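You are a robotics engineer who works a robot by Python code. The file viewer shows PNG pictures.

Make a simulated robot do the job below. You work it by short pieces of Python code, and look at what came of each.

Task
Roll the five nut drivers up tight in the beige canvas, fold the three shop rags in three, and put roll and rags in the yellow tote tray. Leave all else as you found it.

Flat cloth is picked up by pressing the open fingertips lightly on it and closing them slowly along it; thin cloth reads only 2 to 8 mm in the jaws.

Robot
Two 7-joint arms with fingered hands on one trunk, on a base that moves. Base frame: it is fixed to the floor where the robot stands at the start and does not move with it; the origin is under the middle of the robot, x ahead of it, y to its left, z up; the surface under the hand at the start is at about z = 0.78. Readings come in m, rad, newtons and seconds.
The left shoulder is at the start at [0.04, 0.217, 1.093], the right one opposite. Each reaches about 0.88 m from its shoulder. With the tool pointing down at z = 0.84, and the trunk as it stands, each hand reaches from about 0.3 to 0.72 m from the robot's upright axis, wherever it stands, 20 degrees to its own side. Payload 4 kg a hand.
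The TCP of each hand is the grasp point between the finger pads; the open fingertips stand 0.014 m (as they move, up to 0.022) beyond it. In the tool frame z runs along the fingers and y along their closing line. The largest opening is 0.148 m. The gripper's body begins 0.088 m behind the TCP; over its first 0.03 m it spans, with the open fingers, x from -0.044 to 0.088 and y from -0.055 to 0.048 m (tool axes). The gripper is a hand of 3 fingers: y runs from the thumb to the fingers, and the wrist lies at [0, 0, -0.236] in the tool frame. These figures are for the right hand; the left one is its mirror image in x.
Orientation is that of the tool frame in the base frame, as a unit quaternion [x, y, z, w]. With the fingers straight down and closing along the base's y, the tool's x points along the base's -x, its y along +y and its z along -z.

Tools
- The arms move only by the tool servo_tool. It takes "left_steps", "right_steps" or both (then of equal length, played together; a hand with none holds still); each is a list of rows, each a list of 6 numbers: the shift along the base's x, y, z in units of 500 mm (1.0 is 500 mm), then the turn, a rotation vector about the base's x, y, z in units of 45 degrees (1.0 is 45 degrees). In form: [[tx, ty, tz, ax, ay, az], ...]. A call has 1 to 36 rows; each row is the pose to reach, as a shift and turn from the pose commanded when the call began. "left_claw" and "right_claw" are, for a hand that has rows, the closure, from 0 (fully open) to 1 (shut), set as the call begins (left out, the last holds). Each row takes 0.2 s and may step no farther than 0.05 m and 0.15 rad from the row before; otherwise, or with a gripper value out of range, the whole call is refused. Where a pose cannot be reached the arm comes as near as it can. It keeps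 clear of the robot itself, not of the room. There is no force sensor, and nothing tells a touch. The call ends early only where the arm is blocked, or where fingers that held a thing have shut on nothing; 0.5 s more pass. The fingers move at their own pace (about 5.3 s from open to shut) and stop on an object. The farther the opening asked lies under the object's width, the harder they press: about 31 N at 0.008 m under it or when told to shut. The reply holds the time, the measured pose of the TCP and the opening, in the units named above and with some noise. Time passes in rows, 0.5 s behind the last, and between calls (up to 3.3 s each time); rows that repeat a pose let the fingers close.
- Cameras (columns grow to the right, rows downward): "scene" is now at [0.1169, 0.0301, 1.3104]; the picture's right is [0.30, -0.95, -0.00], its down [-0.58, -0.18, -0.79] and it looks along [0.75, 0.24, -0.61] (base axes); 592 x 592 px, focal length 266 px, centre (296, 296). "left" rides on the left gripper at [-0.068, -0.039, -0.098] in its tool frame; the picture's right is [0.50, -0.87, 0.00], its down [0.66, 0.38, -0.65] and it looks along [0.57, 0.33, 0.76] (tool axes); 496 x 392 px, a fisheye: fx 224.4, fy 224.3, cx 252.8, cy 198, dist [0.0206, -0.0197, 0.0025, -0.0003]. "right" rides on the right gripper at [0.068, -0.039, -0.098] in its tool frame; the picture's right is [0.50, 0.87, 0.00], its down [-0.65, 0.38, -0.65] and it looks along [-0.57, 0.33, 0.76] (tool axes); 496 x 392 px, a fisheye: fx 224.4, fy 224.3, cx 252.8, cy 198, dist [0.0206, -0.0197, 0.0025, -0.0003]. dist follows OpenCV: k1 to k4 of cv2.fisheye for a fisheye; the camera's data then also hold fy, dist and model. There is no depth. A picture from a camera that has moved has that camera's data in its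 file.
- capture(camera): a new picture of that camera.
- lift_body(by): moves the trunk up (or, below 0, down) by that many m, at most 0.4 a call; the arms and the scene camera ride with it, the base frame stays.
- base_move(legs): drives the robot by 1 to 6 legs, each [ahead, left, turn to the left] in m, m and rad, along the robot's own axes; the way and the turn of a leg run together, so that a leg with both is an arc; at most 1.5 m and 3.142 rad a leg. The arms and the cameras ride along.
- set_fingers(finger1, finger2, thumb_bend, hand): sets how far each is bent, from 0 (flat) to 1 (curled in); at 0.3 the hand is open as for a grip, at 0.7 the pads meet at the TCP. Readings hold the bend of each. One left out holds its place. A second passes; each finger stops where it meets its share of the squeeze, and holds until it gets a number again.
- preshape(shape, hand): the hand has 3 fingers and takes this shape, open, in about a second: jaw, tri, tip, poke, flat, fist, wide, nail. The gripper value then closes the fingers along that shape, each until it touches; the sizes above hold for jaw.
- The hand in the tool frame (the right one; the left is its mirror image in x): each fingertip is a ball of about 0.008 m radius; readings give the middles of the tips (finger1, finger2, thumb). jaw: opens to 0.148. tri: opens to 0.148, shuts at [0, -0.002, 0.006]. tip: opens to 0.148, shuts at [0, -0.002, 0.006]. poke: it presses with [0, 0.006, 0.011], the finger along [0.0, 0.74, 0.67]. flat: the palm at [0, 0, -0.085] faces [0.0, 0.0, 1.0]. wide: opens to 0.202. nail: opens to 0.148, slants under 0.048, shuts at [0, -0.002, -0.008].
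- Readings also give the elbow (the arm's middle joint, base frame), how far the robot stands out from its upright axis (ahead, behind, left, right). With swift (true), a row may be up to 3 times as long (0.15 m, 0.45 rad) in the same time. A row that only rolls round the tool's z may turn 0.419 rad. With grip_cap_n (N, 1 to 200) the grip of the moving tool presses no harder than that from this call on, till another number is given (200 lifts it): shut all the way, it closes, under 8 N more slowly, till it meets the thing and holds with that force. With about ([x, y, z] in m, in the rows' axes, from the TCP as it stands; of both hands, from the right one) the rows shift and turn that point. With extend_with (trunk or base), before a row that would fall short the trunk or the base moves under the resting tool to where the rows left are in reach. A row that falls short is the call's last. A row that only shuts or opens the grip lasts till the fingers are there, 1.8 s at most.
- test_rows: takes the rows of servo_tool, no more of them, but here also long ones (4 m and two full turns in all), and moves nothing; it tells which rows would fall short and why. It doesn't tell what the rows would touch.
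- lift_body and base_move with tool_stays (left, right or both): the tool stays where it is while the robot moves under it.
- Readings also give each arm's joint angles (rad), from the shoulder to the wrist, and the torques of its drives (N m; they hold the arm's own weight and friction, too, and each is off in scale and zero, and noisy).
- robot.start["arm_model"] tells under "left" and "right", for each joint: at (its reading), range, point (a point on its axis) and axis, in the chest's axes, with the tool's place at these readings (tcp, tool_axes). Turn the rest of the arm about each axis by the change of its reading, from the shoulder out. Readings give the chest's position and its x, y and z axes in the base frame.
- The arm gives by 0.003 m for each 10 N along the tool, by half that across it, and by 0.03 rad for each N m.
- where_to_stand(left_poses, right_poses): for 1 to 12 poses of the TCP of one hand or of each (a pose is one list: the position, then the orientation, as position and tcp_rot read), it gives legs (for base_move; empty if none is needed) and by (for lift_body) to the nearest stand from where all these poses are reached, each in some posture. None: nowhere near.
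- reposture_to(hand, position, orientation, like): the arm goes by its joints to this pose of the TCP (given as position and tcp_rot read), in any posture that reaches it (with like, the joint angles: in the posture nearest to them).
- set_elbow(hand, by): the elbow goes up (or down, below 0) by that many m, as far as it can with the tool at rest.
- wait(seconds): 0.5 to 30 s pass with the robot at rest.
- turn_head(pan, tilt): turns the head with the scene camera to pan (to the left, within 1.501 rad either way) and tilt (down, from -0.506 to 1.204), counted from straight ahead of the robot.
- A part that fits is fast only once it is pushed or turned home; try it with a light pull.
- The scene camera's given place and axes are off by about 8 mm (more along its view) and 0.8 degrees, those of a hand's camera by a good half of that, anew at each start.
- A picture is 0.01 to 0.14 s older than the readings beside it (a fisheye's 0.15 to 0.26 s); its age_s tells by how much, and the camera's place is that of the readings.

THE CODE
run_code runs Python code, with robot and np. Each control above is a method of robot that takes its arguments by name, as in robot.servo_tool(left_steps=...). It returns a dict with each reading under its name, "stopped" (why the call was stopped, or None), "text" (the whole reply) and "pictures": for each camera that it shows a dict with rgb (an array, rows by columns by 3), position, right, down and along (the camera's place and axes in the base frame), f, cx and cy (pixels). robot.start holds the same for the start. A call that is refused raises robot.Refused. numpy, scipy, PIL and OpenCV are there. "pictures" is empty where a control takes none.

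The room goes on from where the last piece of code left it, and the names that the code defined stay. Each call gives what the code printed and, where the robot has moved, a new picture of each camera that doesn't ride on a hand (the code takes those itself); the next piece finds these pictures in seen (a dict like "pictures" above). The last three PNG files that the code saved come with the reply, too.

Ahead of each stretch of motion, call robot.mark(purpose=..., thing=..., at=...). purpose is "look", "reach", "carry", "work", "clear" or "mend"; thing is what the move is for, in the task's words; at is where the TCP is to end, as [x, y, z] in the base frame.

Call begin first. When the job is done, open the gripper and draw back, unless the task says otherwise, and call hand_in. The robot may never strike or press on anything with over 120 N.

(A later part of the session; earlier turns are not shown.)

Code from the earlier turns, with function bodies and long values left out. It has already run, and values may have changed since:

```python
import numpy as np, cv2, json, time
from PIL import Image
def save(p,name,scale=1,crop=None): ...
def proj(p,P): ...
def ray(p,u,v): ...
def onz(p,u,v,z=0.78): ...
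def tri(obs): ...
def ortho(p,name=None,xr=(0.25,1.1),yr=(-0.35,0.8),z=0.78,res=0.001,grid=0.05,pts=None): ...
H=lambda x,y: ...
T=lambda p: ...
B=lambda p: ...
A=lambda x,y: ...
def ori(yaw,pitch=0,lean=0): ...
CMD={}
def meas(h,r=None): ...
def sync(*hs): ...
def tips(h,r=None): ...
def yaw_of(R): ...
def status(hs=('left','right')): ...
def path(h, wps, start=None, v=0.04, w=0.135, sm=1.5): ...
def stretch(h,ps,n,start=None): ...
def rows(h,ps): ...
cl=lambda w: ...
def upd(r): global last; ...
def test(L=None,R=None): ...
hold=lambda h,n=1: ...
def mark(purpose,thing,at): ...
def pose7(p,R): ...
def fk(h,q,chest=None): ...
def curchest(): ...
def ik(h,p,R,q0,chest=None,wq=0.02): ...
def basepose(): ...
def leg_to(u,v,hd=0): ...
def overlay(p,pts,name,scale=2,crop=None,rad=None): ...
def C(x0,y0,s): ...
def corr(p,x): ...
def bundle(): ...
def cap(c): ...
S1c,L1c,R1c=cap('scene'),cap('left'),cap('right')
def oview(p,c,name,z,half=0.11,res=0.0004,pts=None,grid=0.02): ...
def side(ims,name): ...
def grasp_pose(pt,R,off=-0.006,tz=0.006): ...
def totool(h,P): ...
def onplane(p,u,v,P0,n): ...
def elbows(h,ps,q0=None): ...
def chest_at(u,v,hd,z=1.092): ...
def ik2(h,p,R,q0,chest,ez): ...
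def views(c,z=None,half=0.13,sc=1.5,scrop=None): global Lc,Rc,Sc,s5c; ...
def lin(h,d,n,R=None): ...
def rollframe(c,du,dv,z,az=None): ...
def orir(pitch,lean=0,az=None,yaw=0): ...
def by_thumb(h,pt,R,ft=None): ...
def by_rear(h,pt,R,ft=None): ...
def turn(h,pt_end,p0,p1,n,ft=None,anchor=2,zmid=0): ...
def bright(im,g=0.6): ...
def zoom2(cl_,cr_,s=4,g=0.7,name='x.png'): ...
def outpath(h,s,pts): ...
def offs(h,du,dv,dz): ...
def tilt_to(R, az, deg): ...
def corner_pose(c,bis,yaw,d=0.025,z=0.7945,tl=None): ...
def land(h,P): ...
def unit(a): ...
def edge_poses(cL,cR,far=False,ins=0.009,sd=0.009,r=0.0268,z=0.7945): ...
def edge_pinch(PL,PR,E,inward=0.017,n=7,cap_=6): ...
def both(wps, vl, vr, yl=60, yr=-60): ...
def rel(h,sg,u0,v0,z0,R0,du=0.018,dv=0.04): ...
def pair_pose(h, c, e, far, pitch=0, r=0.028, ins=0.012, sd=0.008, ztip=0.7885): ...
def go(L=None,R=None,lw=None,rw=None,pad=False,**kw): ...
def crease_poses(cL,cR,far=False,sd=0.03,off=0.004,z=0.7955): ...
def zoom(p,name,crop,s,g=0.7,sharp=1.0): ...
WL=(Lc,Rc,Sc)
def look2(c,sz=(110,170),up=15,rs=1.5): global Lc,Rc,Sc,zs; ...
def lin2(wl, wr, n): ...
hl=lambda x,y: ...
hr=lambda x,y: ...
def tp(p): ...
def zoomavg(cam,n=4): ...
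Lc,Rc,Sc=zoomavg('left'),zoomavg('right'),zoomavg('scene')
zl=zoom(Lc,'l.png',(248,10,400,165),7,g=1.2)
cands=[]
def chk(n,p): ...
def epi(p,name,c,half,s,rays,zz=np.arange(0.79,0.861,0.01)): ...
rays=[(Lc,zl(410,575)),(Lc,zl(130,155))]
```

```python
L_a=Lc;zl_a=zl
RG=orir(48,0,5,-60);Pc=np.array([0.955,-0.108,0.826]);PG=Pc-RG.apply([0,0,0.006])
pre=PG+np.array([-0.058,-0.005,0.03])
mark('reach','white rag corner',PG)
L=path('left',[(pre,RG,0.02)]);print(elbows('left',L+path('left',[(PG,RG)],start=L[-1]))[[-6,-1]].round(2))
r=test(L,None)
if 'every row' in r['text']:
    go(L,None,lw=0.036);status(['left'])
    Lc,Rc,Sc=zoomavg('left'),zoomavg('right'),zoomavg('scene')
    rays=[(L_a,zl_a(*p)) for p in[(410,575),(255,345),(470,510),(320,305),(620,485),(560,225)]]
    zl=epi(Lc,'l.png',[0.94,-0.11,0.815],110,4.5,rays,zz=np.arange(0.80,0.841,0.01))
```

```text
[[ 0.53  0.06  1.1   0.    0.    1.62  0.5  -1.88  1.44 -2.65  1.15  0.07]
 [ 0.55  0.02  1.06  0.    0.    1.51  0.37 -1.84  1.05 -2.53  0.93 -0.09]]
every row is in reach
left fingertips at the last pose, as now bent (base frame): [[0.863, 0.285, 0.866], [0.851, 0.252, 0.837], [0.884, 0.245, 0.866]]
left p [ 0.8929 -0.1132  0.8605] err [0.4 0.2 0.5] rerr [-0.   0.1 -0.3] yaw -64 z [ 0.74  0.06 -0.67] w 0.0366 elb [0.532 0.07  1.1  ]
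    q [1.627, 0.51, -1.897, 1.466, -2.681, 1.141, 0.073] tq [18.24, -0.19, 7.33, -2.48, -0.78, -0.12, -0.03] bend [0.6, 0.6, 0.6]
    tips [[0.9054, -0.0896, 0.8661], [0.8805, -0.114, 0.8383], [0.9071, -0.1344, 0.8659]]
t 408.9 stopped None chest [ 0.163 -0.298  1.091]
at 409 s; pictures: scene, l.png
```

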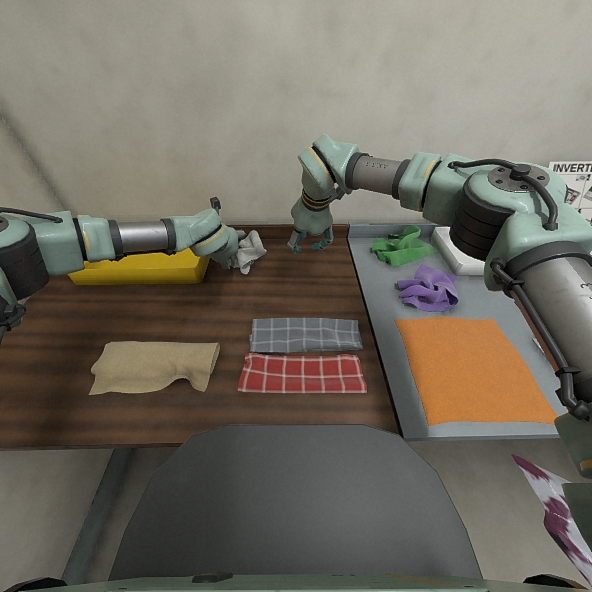

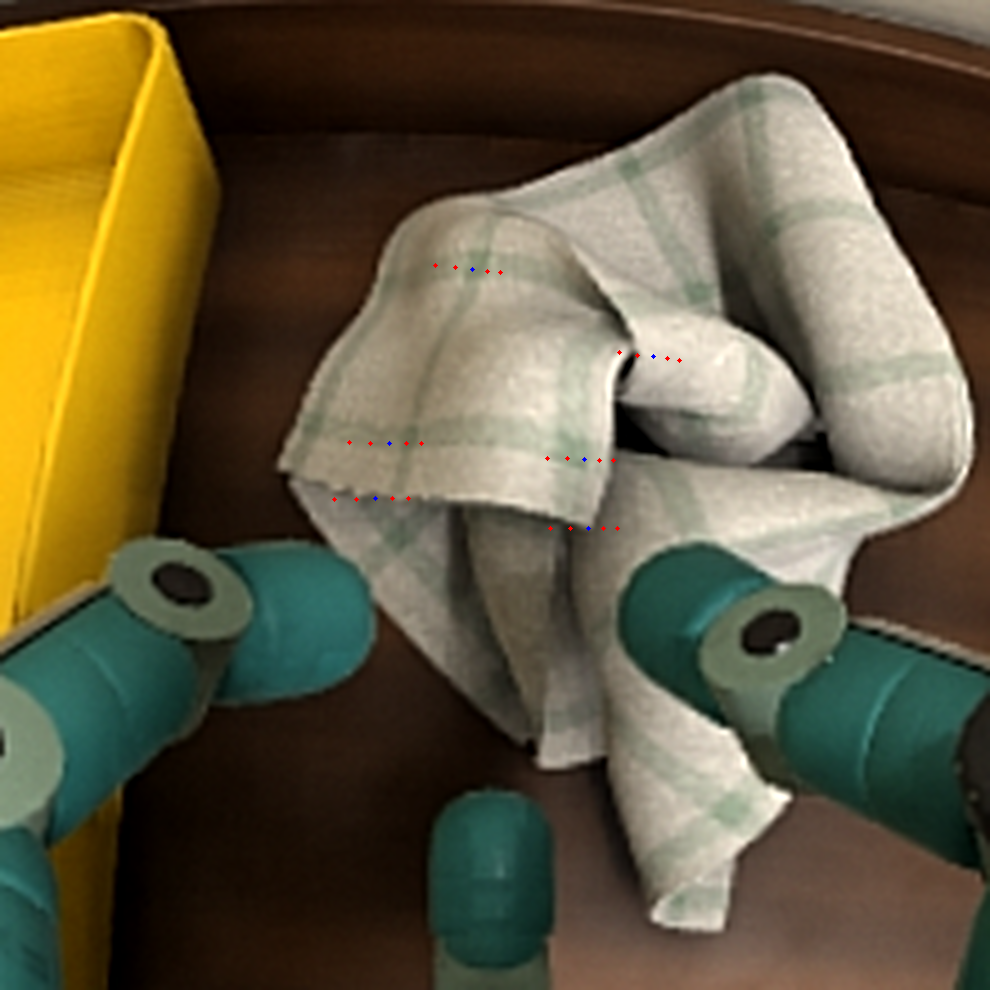

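```python
status(['left','right'])
for nm,a,b in [('W1',(410,575),(595,522)),('s0s0',(470,510),(572,447)),('s1s0',(320,305),(413,425)),('edge s1',(255,345),(400,495)),('s1s1',(560,225),(475,265)),('E2 bend',(620,485),(622,355)),('left fold',(130,155),(278,467)),('ridge tip',(105,715),(537,765)),('ridge tip2',(160,755),(600,760)),('W3',(122,1020),(725,928)),('tube x',(265,940),(733,812)),('tube x2',(470,712),(700,540))]:
    X,e=tri([(L_a,*zl_a(*a)),(Lc,*zl(*b))]);print(nm,X.round(4),e)
print(Lc['position'])
for z in (0.79,0.80,0.81): print(z,[onz(Lc,*zl(*p),z).round(3)[:2] for p in [(465,510),(520,520),(560,530),(600,540),(530,640)]])
```

```text
left p [ 0.8929 -0.1132  0.8605] err [0.4 0.2 0.5] rerr [-0.   0.1 -0.3] yaw -64 z [ 0.74  0.06 -0.67] w 0.0366 elb [0.532 0.07  1.1  ]
    q [1.627, 0.51, -1.897, 1.466, -2.681, 1.141, 0.073] tq [18.24, -0.19, 7.33, -2.48, -0.78, -0.12, -0.03] bend [0.6, 0.6, 0.6]
    tips [[0.9054, -0.0896, 0.8661], [0.8805, -0.114, 0.8383], [0.9071, -0.1344, 0.8659]]
right p [ 0.8506 -0.3293  0.9054] err [0.6 0.7 0.4] rerr [-0.  -0.  -0.2] yaw 15 z [ 0.36  0.1  -0.93] w 0.0363 elb [ 0.558 -0.546  1.143]
    q [1.73, 0.157, -1.778, 1.058, -1.979, 1.393, 0.271] tq [21.09, 0.51, 5.2, -1.68, -0.21, -0.46, -0.02] bend [0.6, 0.6, 0.6]
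    tips [[0.8469, -0.3541, 0.8956], [0.8352, -0.3104, 0.8958], [0.8759, -0.3231, 0.9095]]
t 408.9 stopped None chest [ 0.163 -0.298  1.091]
W1 [ 0.9363 -0.1273  0.8158] [array([ 0.5, -0.3]), array([-0. ,  0.7])]
s0s0 [ 0.9443 -0.1217  0.8281] [array([ 0.9, -0.6]), array([-0.1,  1.3])]
s1s0 [ 0.9549 -0.0924  0.8072] [array([ 1.5, -1. ]), array([-0.2,  2. ])]
edge s1 [ 0.9426 -0.0913  0.8054] [array([ 0.3, -0.2]), array([-0. ,  0.3])]
s1s1 [ 0.9864 -0.1016  0.8186] [array([ 0.4, -0.2]), array([-0.1,  0.5])]
E2 bend [ 0.9584 -0.1282  0.8385] [array([-0.1,  0.1]), array([ 0. , -0.3])]
left fold [ 0.9571 -0.0606  0.7806] [array([ 0.2, -0.2]), array([-0. ,  0.3])]
ridge tip [ 0.8957 -0.1217  0.7874] [array([ 0.4, -0.4]), array([0.1, 0.7])]
ridge tip2 [ 0.899  -0.1347  0.7796] [array([ 0.2, -0.2]), array([0. , 0.3])]
W3 [ 0.8666 -0.1637  0.7784] [array([ 0.2, -0.3]), array([0.1, 0.4])]
tube x [ 0.8884 -0.1561  0.8089] [array([ 0.1, -0.1]), array([0. , 0.2])]
tube x2 [ 0.9299 -0.1442  0.8254] [array([ 1.8, -1.3]), array([-0.3,  2.8])]
[ 0.8748 -0.1136  0.9839]
0.79 [array([ 0.947, -0.103]), array([ 0.945, -0.114]), array([ 0.944, -0.122]), array([ 0.943, -0.131]), array([ 0.921, -0.118])]
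0.8 [array([ 0.943, -0.103]), array([ 0.942, -0.114]), array([ 0.94 , -0.122]), array([ 0.939, -0.13 ]), array([ 0.918, -0.118])]
0.81 [array([ 0.939, -0.104]), array([ 0.938, -0.114]), array([ 0.937, -0.121]), array([ 0.936, -0.129]), array([ 0.916, -0.118])]
at 409 s; pictures: none, as the robot has not moved
```

```python
RG=orir(48,0,5,-52)
def hookvec(R_,r,h='left',k='f2'):
    # tip of finger2 (left hand: tool +x side) relative to the TCP
    return R_.apply([r*0.866,r*0.5,0.006])
print(CMD['left'][0]+hookvec(CMD['left'][1],0.026),tips('left')[1])
hk=np.array([0.952,-0.116,0.8105]);r_=0.034
PG=hk-hookvec(RG,r_);print(PG)
L=path('left',[(PG+[-0.042,-0.002,0.006],RG,0.008),(PG+[-0.026,-0.001,0.0],RG,0.008),(PG,RG,0.008)],sm=1.0)
r=test(L,None)
if 'every row' in r['text']:
    go(L,None,lw=0.052);status(['left'])
    Lc=zoomavg('left',2);zl=zoom(Lc,'l.png',(140,80,380,300),4.2,g=1.1)
    Rc=zoomavg('right',2);zr=zoom(Rc,'r.png',(80,90,230,240),6,g=1.1)
```

```text
[ 0.8797 -0.1145  0.8367] [ 0.8805 -0.114   0.8383]
[ 0.9696 -0.1097  0.8395]
every row is in reach
left fingertips at the last pose, as now bent (base frame): [[0.929, 0.32, 0.843], [0.922, 0.284, 0.817], [0.954, 0.282, 0.848]]
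left p [ 0.9693 -0.1091  0.8394] err [-0.3  0.6 -0.1] rerr [ 0.1 -0.1 -0.4] yaw -58 z [ 0.74  0.06 -0.67] w 0.0523 elb [0.552 0.01  1.062]
    q [1.504, 0.342, -1.78, 0.965, -2.485, 0.923, -0.054] tq [19.56, 1.56, 6.46, -2.15, -0.8, -0.37, -0.11] bend [0.56, 0.56, 0.56]
    tips [[0.9797, -0.077, 0.8444], [0.9514, -0.1148, 0.8096], [0.991, -0.1332, 0.8501]]
t 412.6 stopped None chest [ 0.163 -0.298  1.091]
at 413 s; pictures: scene, l.png, r.png
```

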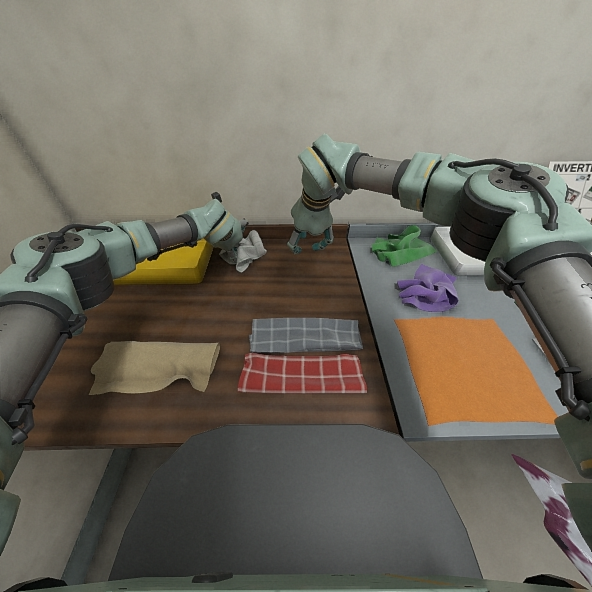

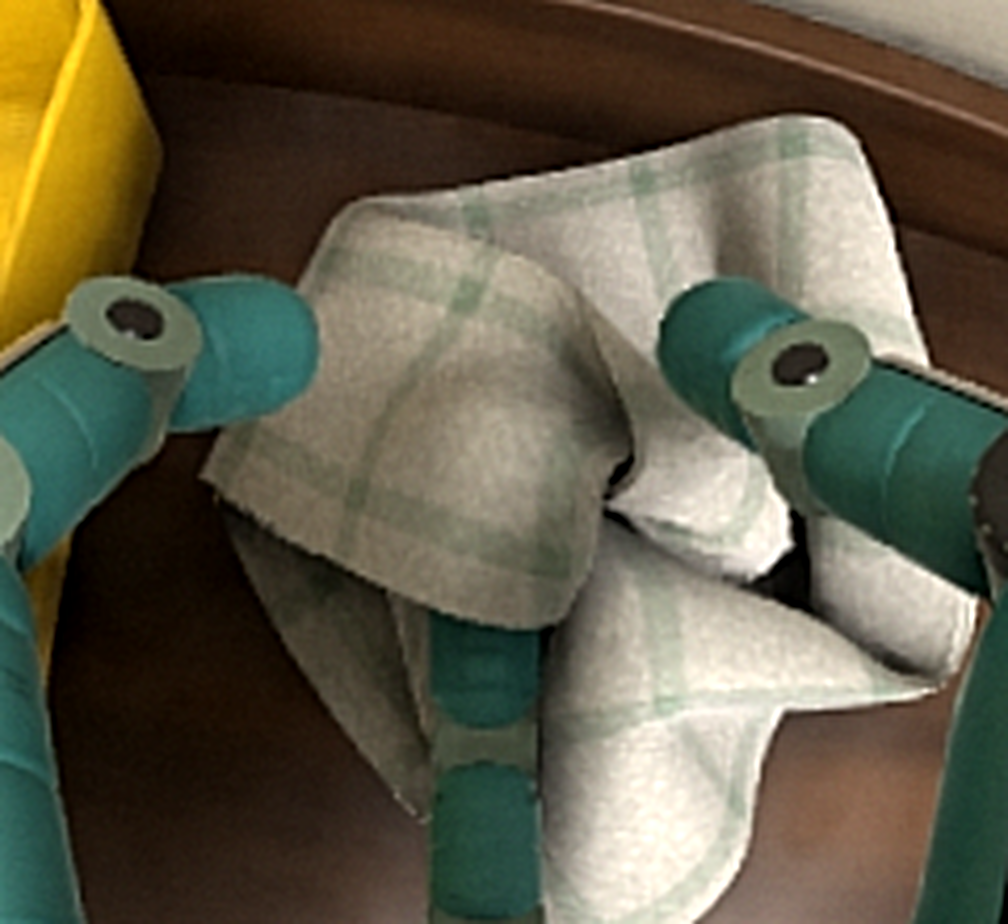

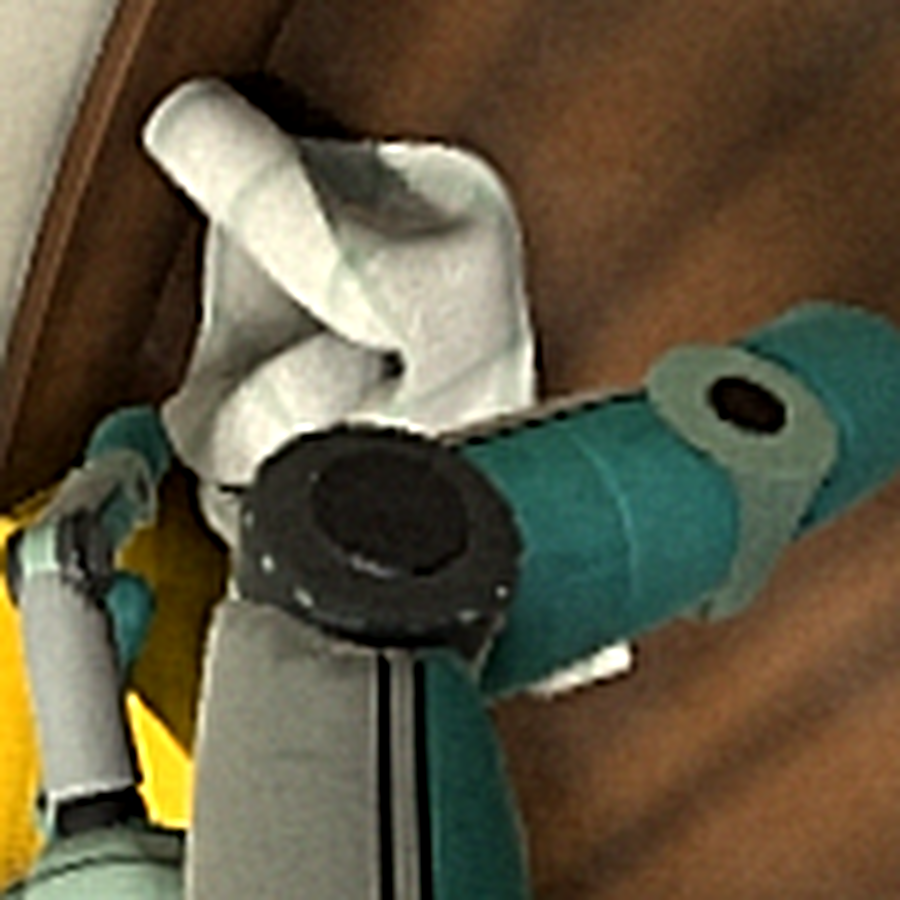

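```python
p0=CMD['left'][0].copy();d_=np.array([-0.0105,-0.002,-0.006])
L=[(p0+d_*i/6,RG) for i in range(1,7)]+[(p0+d_,RG)]*4
go(L,None,lw=0,grip_cap_n=14);status(['left'])
Lc=cap('left');zl=zoom(Lc,'l.png',(140,80,380,300),4,g=1.1)
mark('carry','white rag, lift it by a corner',[0.92,-0.14,0.91])
go(path('left',[(p0+d_+[-0.006,-0.003,0.02],RG,0.01),((0.925,-0.14,0.91),orir(42,0,3,-52),0.02)]),None);status(['left'])
views([0.92,-0.14],0.85)
```

```text
left p [ 0.9591 -0.1109  0.8336] err [0.  0.8 0.1] rerr [ 0.1 -0.1 -0.4] yaw -58 z [ 0.74  0.06 -0.67] w 0.0 elb [0.549 0.019 1.061]
    q [1.501, 0.367, -1.791, 1.037, -2.536, 0.948, 0.002] tq [19.51, 1.76, 5.86, -1.72, -0.77, -0.41, -0.05] bend [0.68, 0.67, 0.7]
    tips [[0.9667, -0.1015, 0.8294], [0.958, -0.1119, 0.8212], [0.9684, -0.1177, 0.8328]]
t 415.2 stopped None chest [ 0.163 -0.298  1.091]
left p [ 0.925  -0.1394  0.9105] err [0.  0.6 0.5] rerr [ 0.1 -0.2  0.1] yaw -57 z [ 0.67  0.04 -0.74] w 0.0 elb [0.547 0.027 1.128]
    q [1.691, 0.387, -1.829, 1.204, -2.358, 1.15, -0.122] tq [19.11, 0.7, 6.78, -2.45, -0.9, -0.29, 0.06] bend [0.7, 0.68, 0.7]
    tips [[0.9327, -0.1335, 0.9063], [0.9229, -0.1415, 0.8977], [0.9325, -0.1458, 0.9091]]
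t 417.5 stopped None chest [ 0.164 -0.298  1.093]
at 418 s; pictures: scene, l.png, h.png, s.png
```

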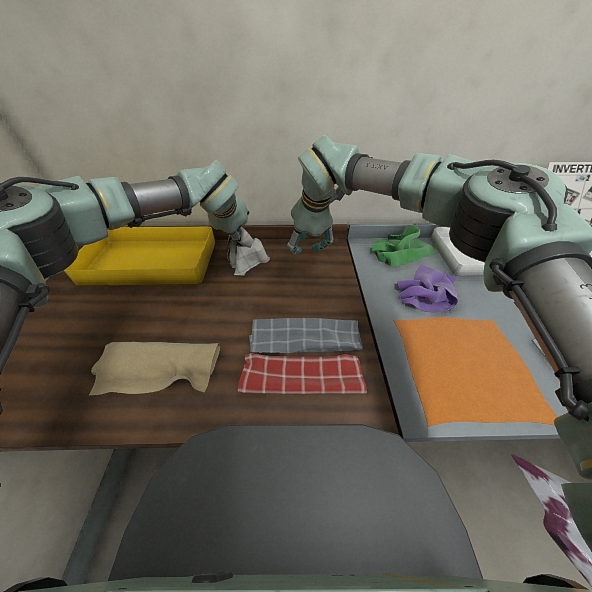

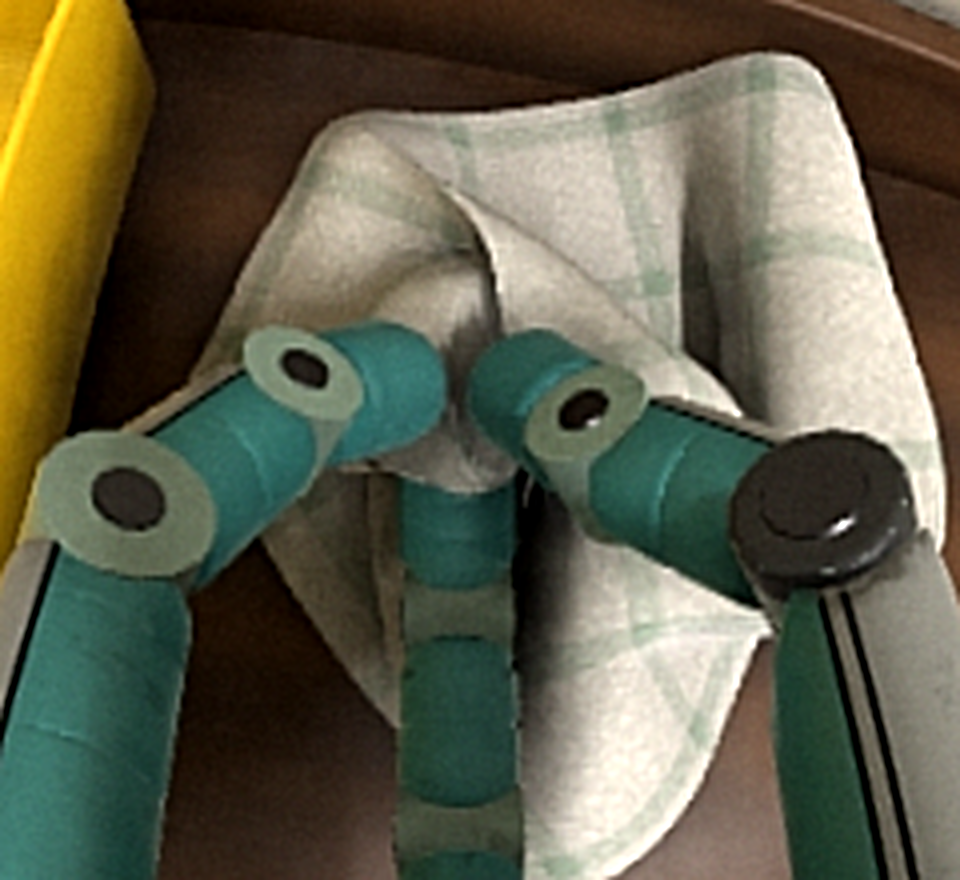

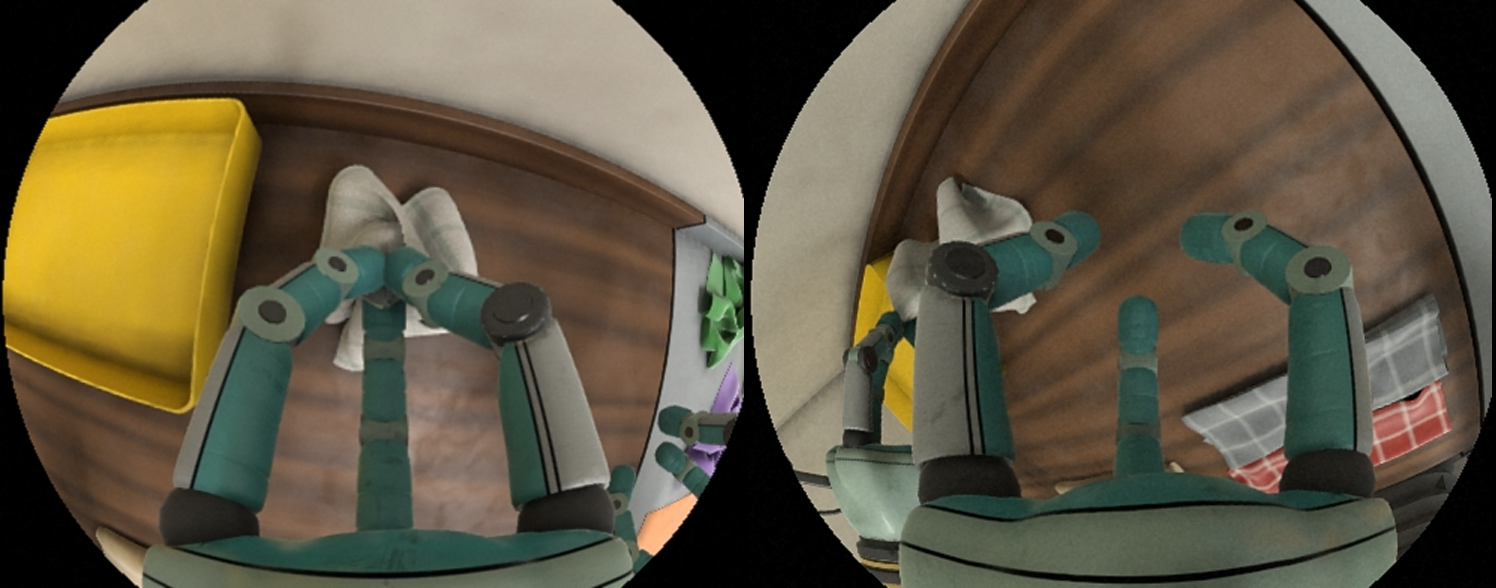

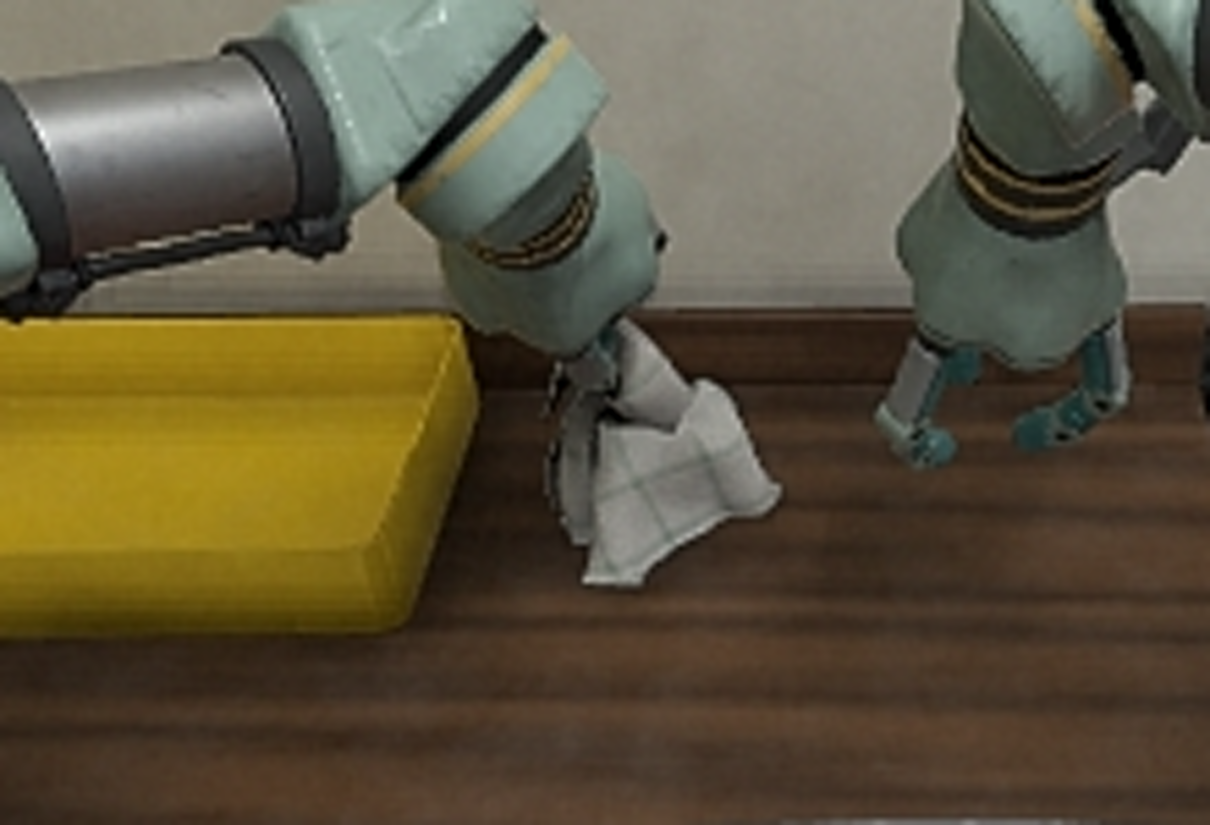

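```python
pl=np.array([0.82,-0.22,1.15]);mark('carry','white rag, let it hang open',pl)
L=path('left',[((0.885,-0.17,1.02),ori(-52,32),0.025),(pl,ori(-52,22),0.025)])
R=path('right',[((0.80,-0.39,0.96),orir(38,0,25,-15),0.02),((0.745,-0.385,1.01),orir(50,0,38,-40),0.02)])
r=test(L,R)
if 'every row' in r['text']:
    go(L,R,rw=0.048);status(['left','right']);look2(pl)
```

```text
every row is in reach
left fingertips at the last pose, as now bent (base frame): [[0.842, 0.139, 1.144], [0.834, 0.127, 1.139], [0.848, 0.128, 1.147]]
right fingertips at the last pose, as now bent (base frame): [[0.84, -0.064, 0.988], [0.818, -0.03, 1.01], [0.86, -0.042, 1.022]]
left p [ 0.8205 -0.2201  1.1502] err [ 0.5 -0.1  0.2] rerr [ 0.2 -0.3 -0.1] yaw -54 z [ 0.38  0.   -0.93] w 0.0 elb [ 0.508 -0.064  1.287]
    q [2.155, 0.133, -1.834, 0.853, -1.857, 1.843, -0.801] tq [16.86, 2.24, 4.83, -4.0, -0.68, -0.3, 0.04] bend [0.7, 0.68, 0.7]
    tips [[0.8266, -0.2146, 1.1435], [0.814, -0.222, 1.1389], [0.8267, -0.2268, 1.1465]]
right p [ 0.7455 -0.3844  1.0102] err [0.5 0.6 0.2] rerr [-0.1 -0.2  0.1] yaw -14 z [ 0.6   0.47 -0.64] w 0.0477 elb [ 0.478 -0.746  1.131]
    q [1.702, 0.756, -1.504, 1.986, -2.265, 1.122, 1.112] tq [16.33, -0.9, 7.03, -1.31, -0.42, -0.73, -0.09] bend [0.57, 0.57, 0.57]
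    tips [[0.7398, -0.4019, 0.9839], [0.7324, -0.3547, 1.0101], [0.7733, -0.3885, 1.0256]]
t 421.6 stopped None chest [ 0.163 -0.299  1.091]
at 422 s; pictures: scene, s.png, h.png
```

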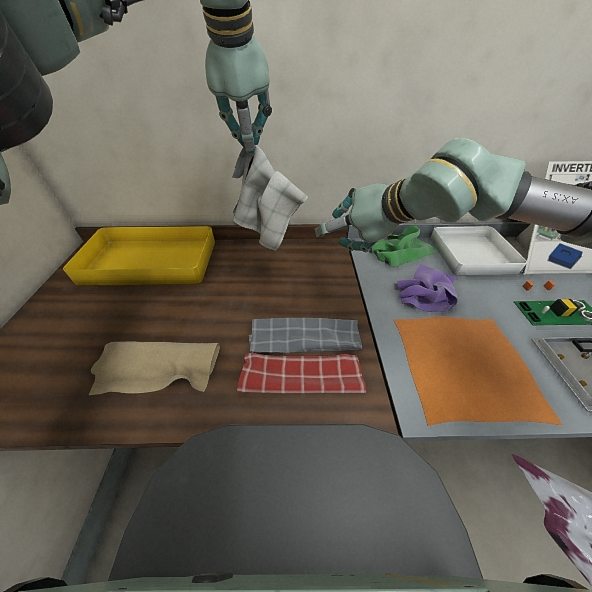

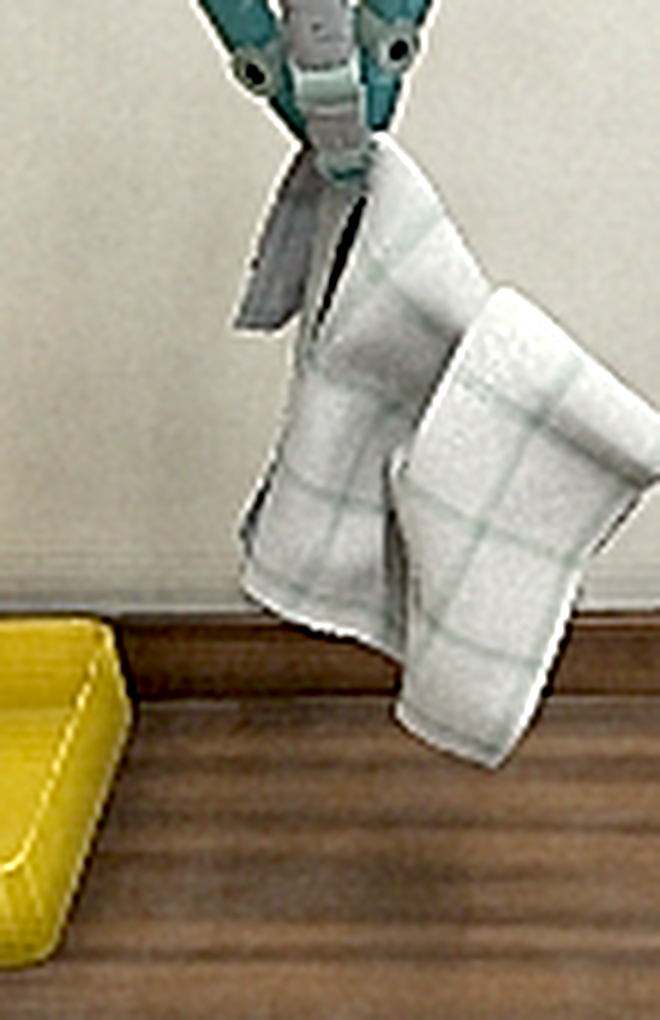

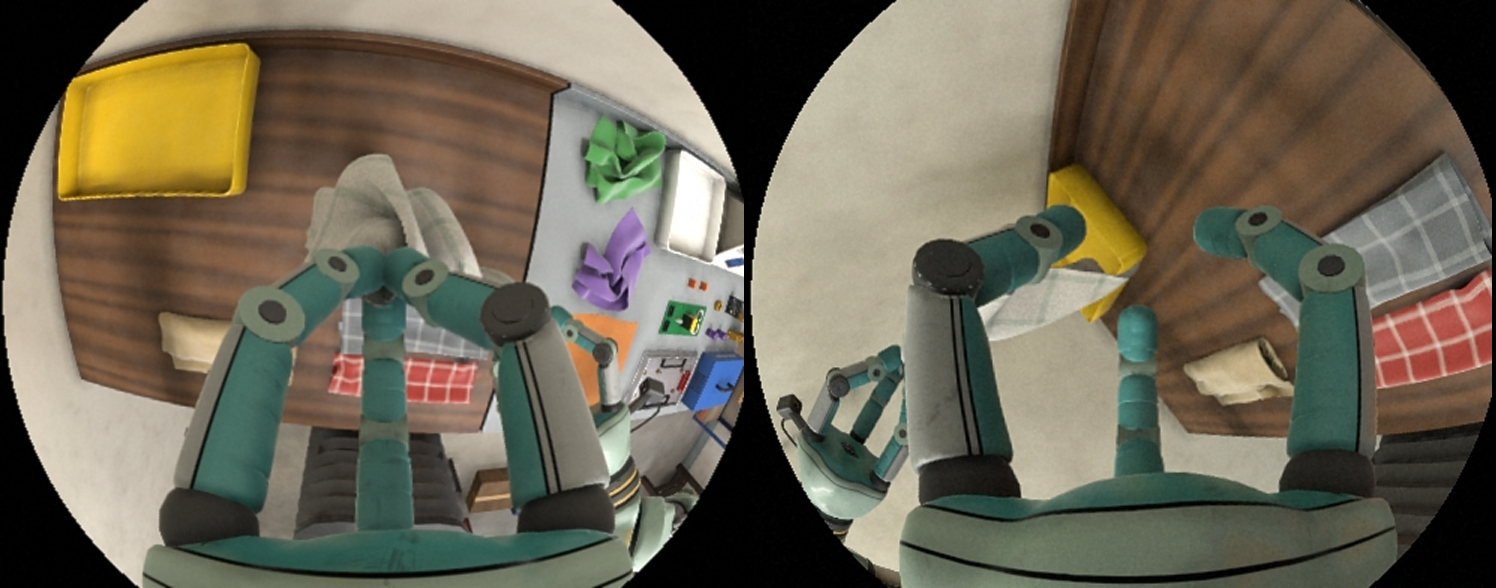

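```python
Lc,Rc,Sc=zoomavg('left'),zoomavg('right'),zoomavg('scene')
zs=zoom(Sc,'s.png',(222,135,320,260),8,g=1.6)
zr=zoom(Rc,'r.png',(90,120,280,250),5.5,g=1.6)
zl=zoom(Lc,'l.png',(190,90,340,230),6,g=1.3)
```

```text
at 422 s; pictures: s.png, r.png, l.png
```

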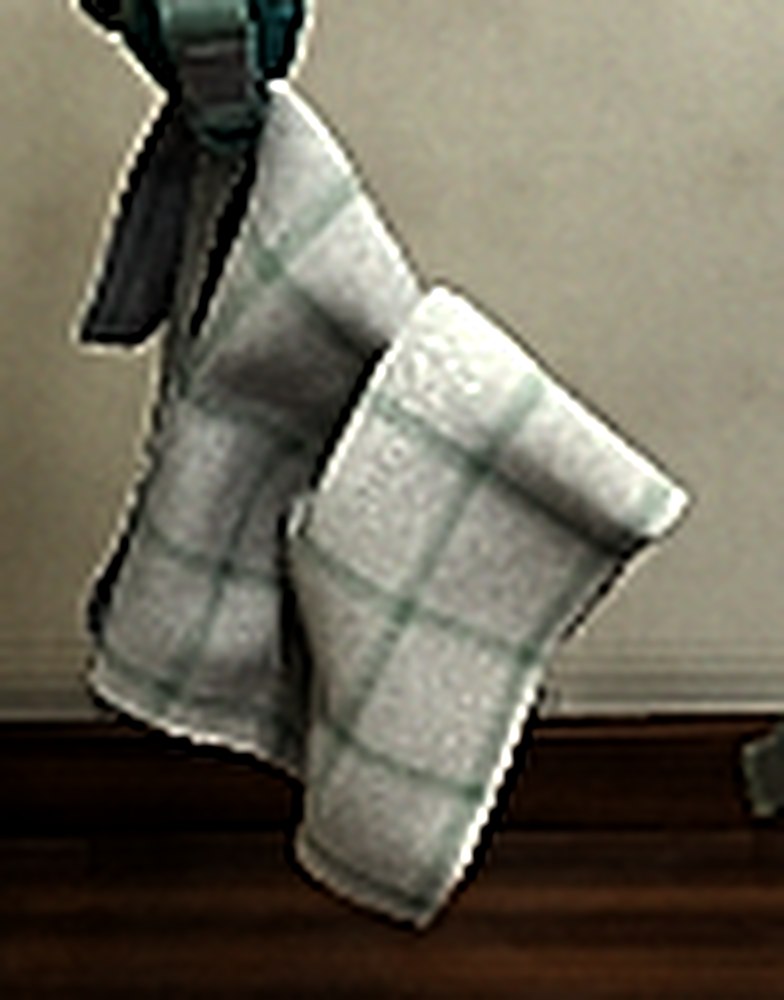

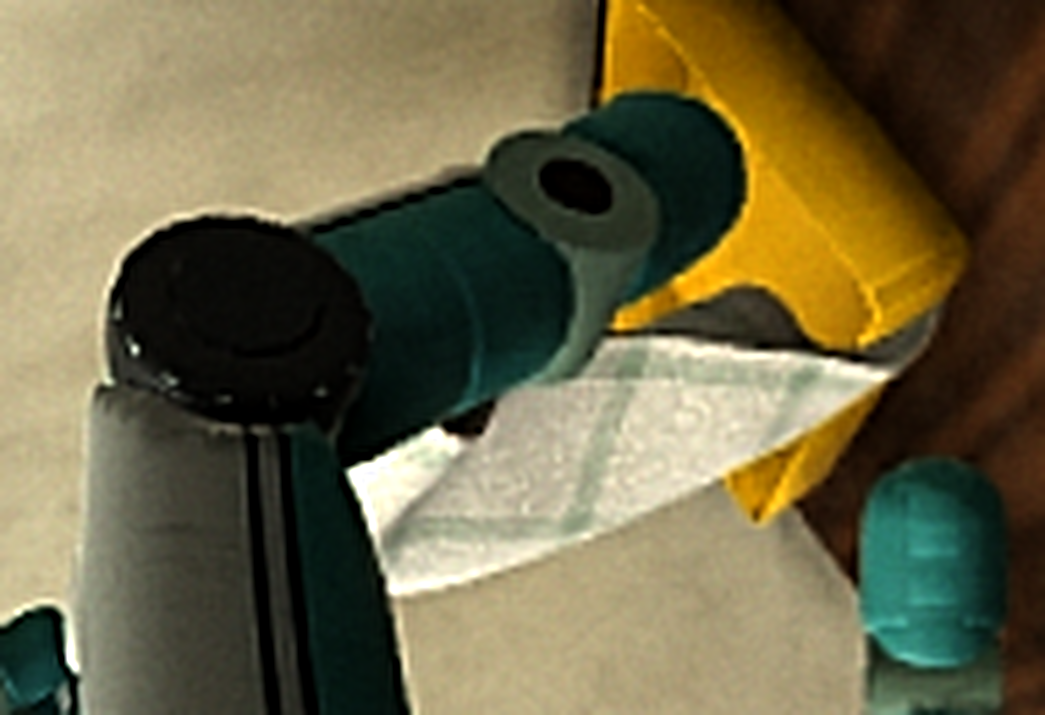

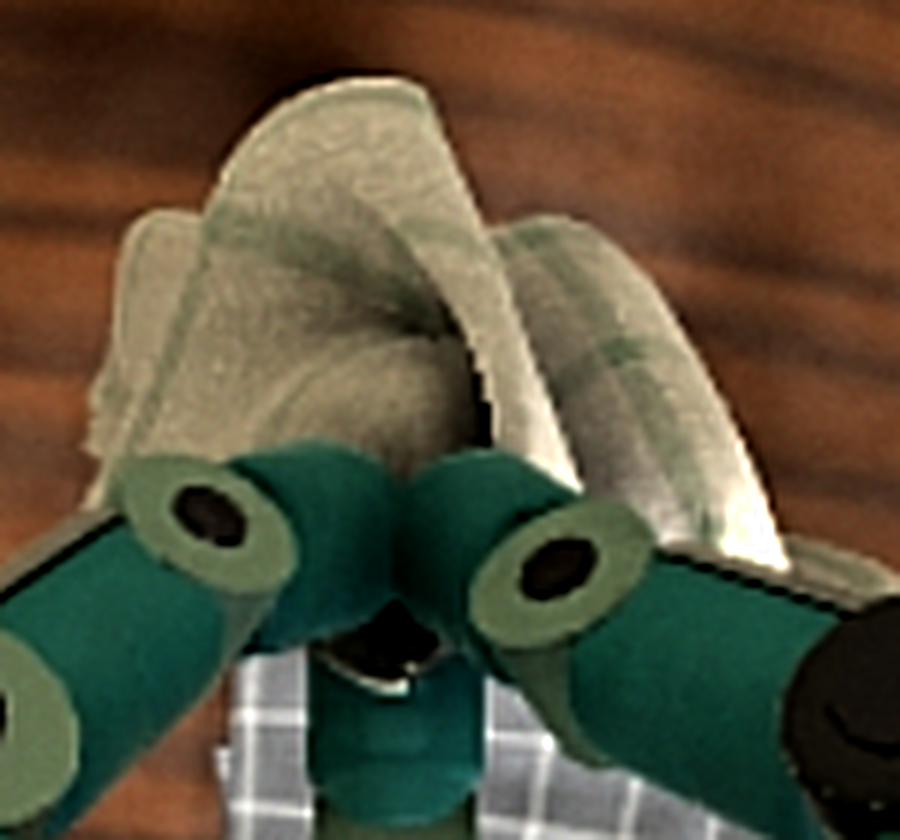

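```python
p0,R0_=CMD['left'];mark('work','white rag, shake it open',p0)
dz=[0.04,0.09,0.11,-0.015,0.11,-0.015,0.11,-0.015,-0.015,0.0]
L=[(p0+np.array([-0.1*z,0,z]),ori(-52,22+120*z)) for z in dz]
r=test(L,None)
if 'every row' in r['text']:
    go(L,None,swift=True);status(['left'])
    robot.wait(seconds=0.5) if False else None
    look2(pl,(130,175))
```

```text
every row is in reach
left fingertips at the last pose, as now bent (base frame): [[0.842, 0.139, 1.144], [0.834, 0.127, 1.139], [0.848, 0.128, 1.147]]
left p [ 0.82   -0.2197  1.1501] err [0.  0.3 0.1] rerr [ 0.2 -0.3 -0.1] yaw -54 z [ 0.38  0.   -0.93] w 0.0 elb [ 0.506 -0.065  1.29 ]
    q [2.164, 0.131, -1.862, 0.853, -1.822, 1.824, -0.798] tq [16.16, 1.74, 4.55, -4.37, -0.53, -0.2, -0.03] bend [0.7, 0.68, 0.7]
    tips [[0.8261, -0.2142, 1.1434], [0.8135, -0.2215, 1.1388], [0.8263, -0.2264, 1.1464]]
t 424.8 stopped None chest [ 0.162 -0.299  1.091]
at 425 s; pictures: scene, s.png, h.png
```

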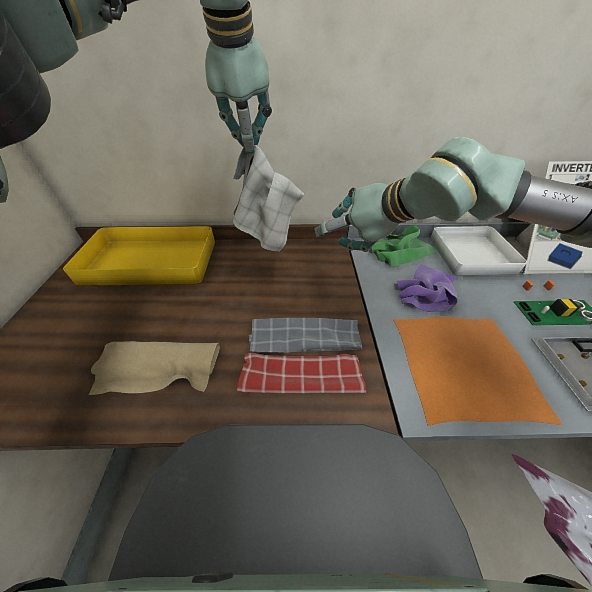

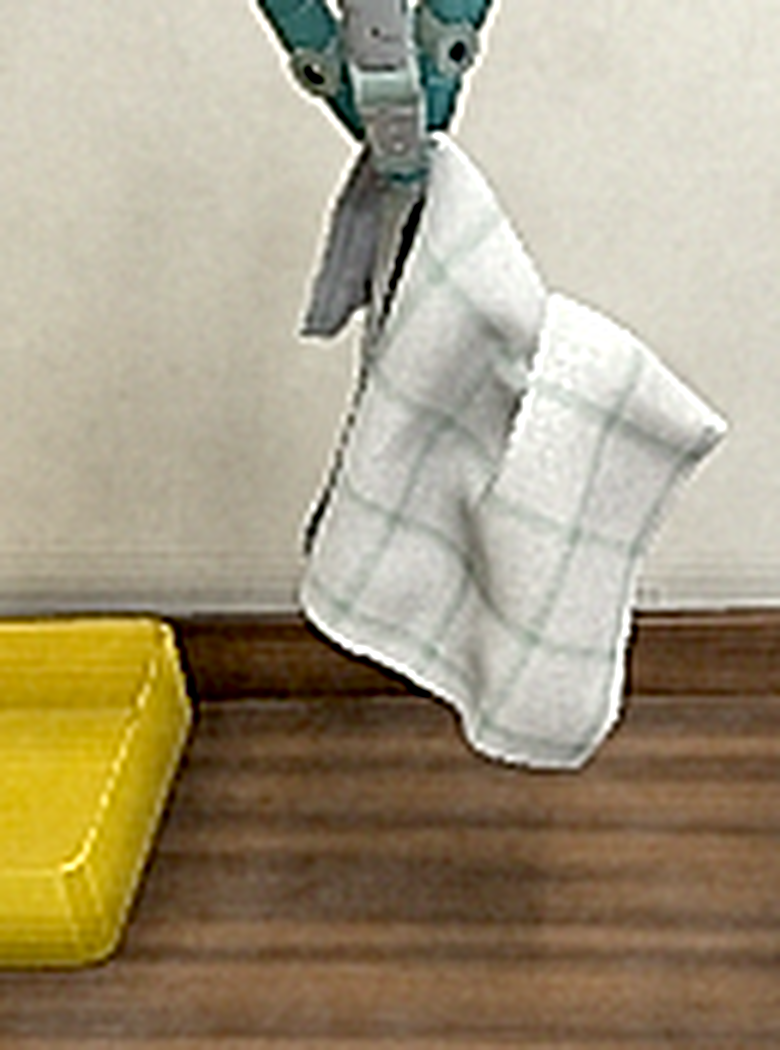

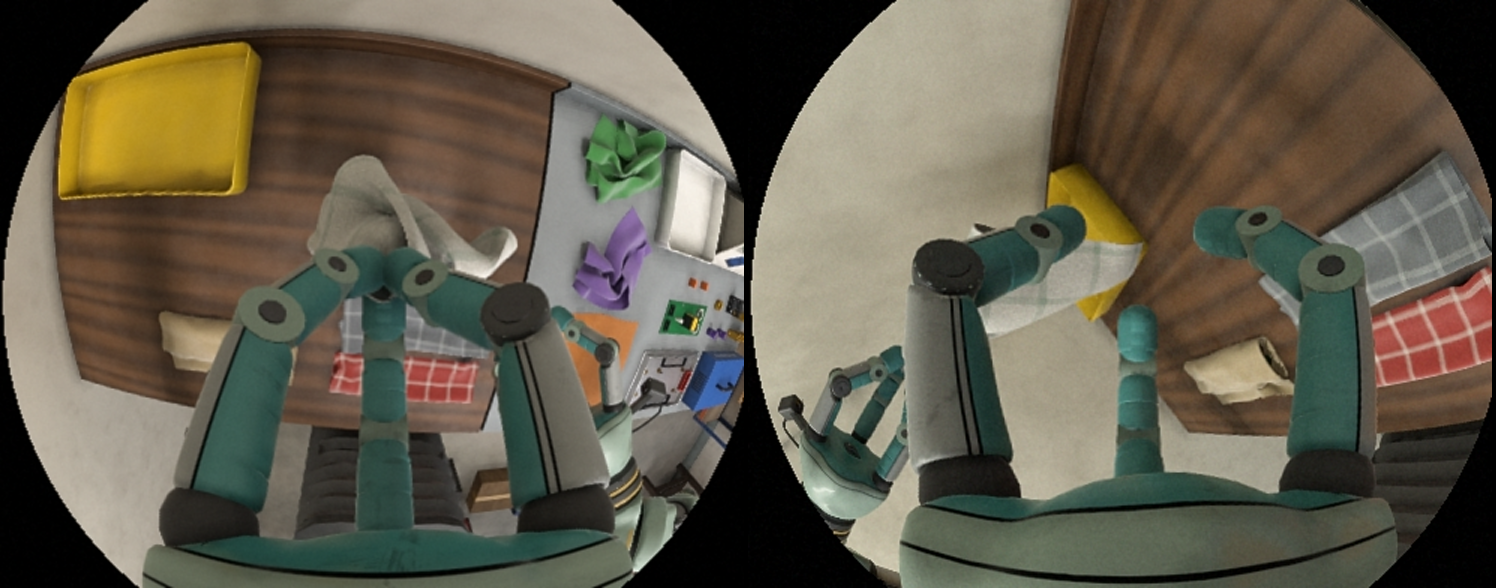

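```python
pl=np.array([0.82,-0.245,1.15]);mark('work','white rag, turn its corner to the right hand',pl)
L=path('left',[(pl,ori(55,24),0.025)],w=0.14);r=test(L,None)
if 'every row' in r['text']:
    go(L,None);status(['left'])
    Lc,Rc,Sc=zoomavg('left',3),zoomavg('right',3),zoomavg('scene',3)
    zs=zoom(Sc,'s.png',(205,135,305,260),8,g=1.4)
    zr=zoom(Rc,'r.png',(70,100,290,260),4.8,g=1.4)
    zl=zoom(Lc,'l.png',(130,0,370,260),4,g=1.3)
```

```text
every row is in reach
left fingertips at the last pose, as now bent (base frame): [[0.846, 0.108, 1.14], [0.859, 0.103, 1.145], [0.852, 0.117, 1.147]]
left p [ 0.8204 -0.2447  1.15  ] err [0.4 0.3 0. ] rerr [ 0.5  0.2 -0.1] yaw 57 z [ 0.4   0.01 -0.91] w 0.0 elb [ 0.515 -0.077  1.277]
    q [2.112, 0.099, -1.71, 0.855, -2.011, 1.894, 1.1] tq [16.93, 2.05, 5.33, -3.48, -0.67, -0.23, 0.0] bend [0.7, 0.68, 0.7]
    tips [[0.8183, -0.2432, 1.1398], [0.8274, -0.2554, 1.1446], [0.8269, -0.239, 1.1455]]
t 428.5 stopped None chest [ 0.163 -0.3    1.091]
at 429 s; pictures: scene, s.png, r.png, l.png
```

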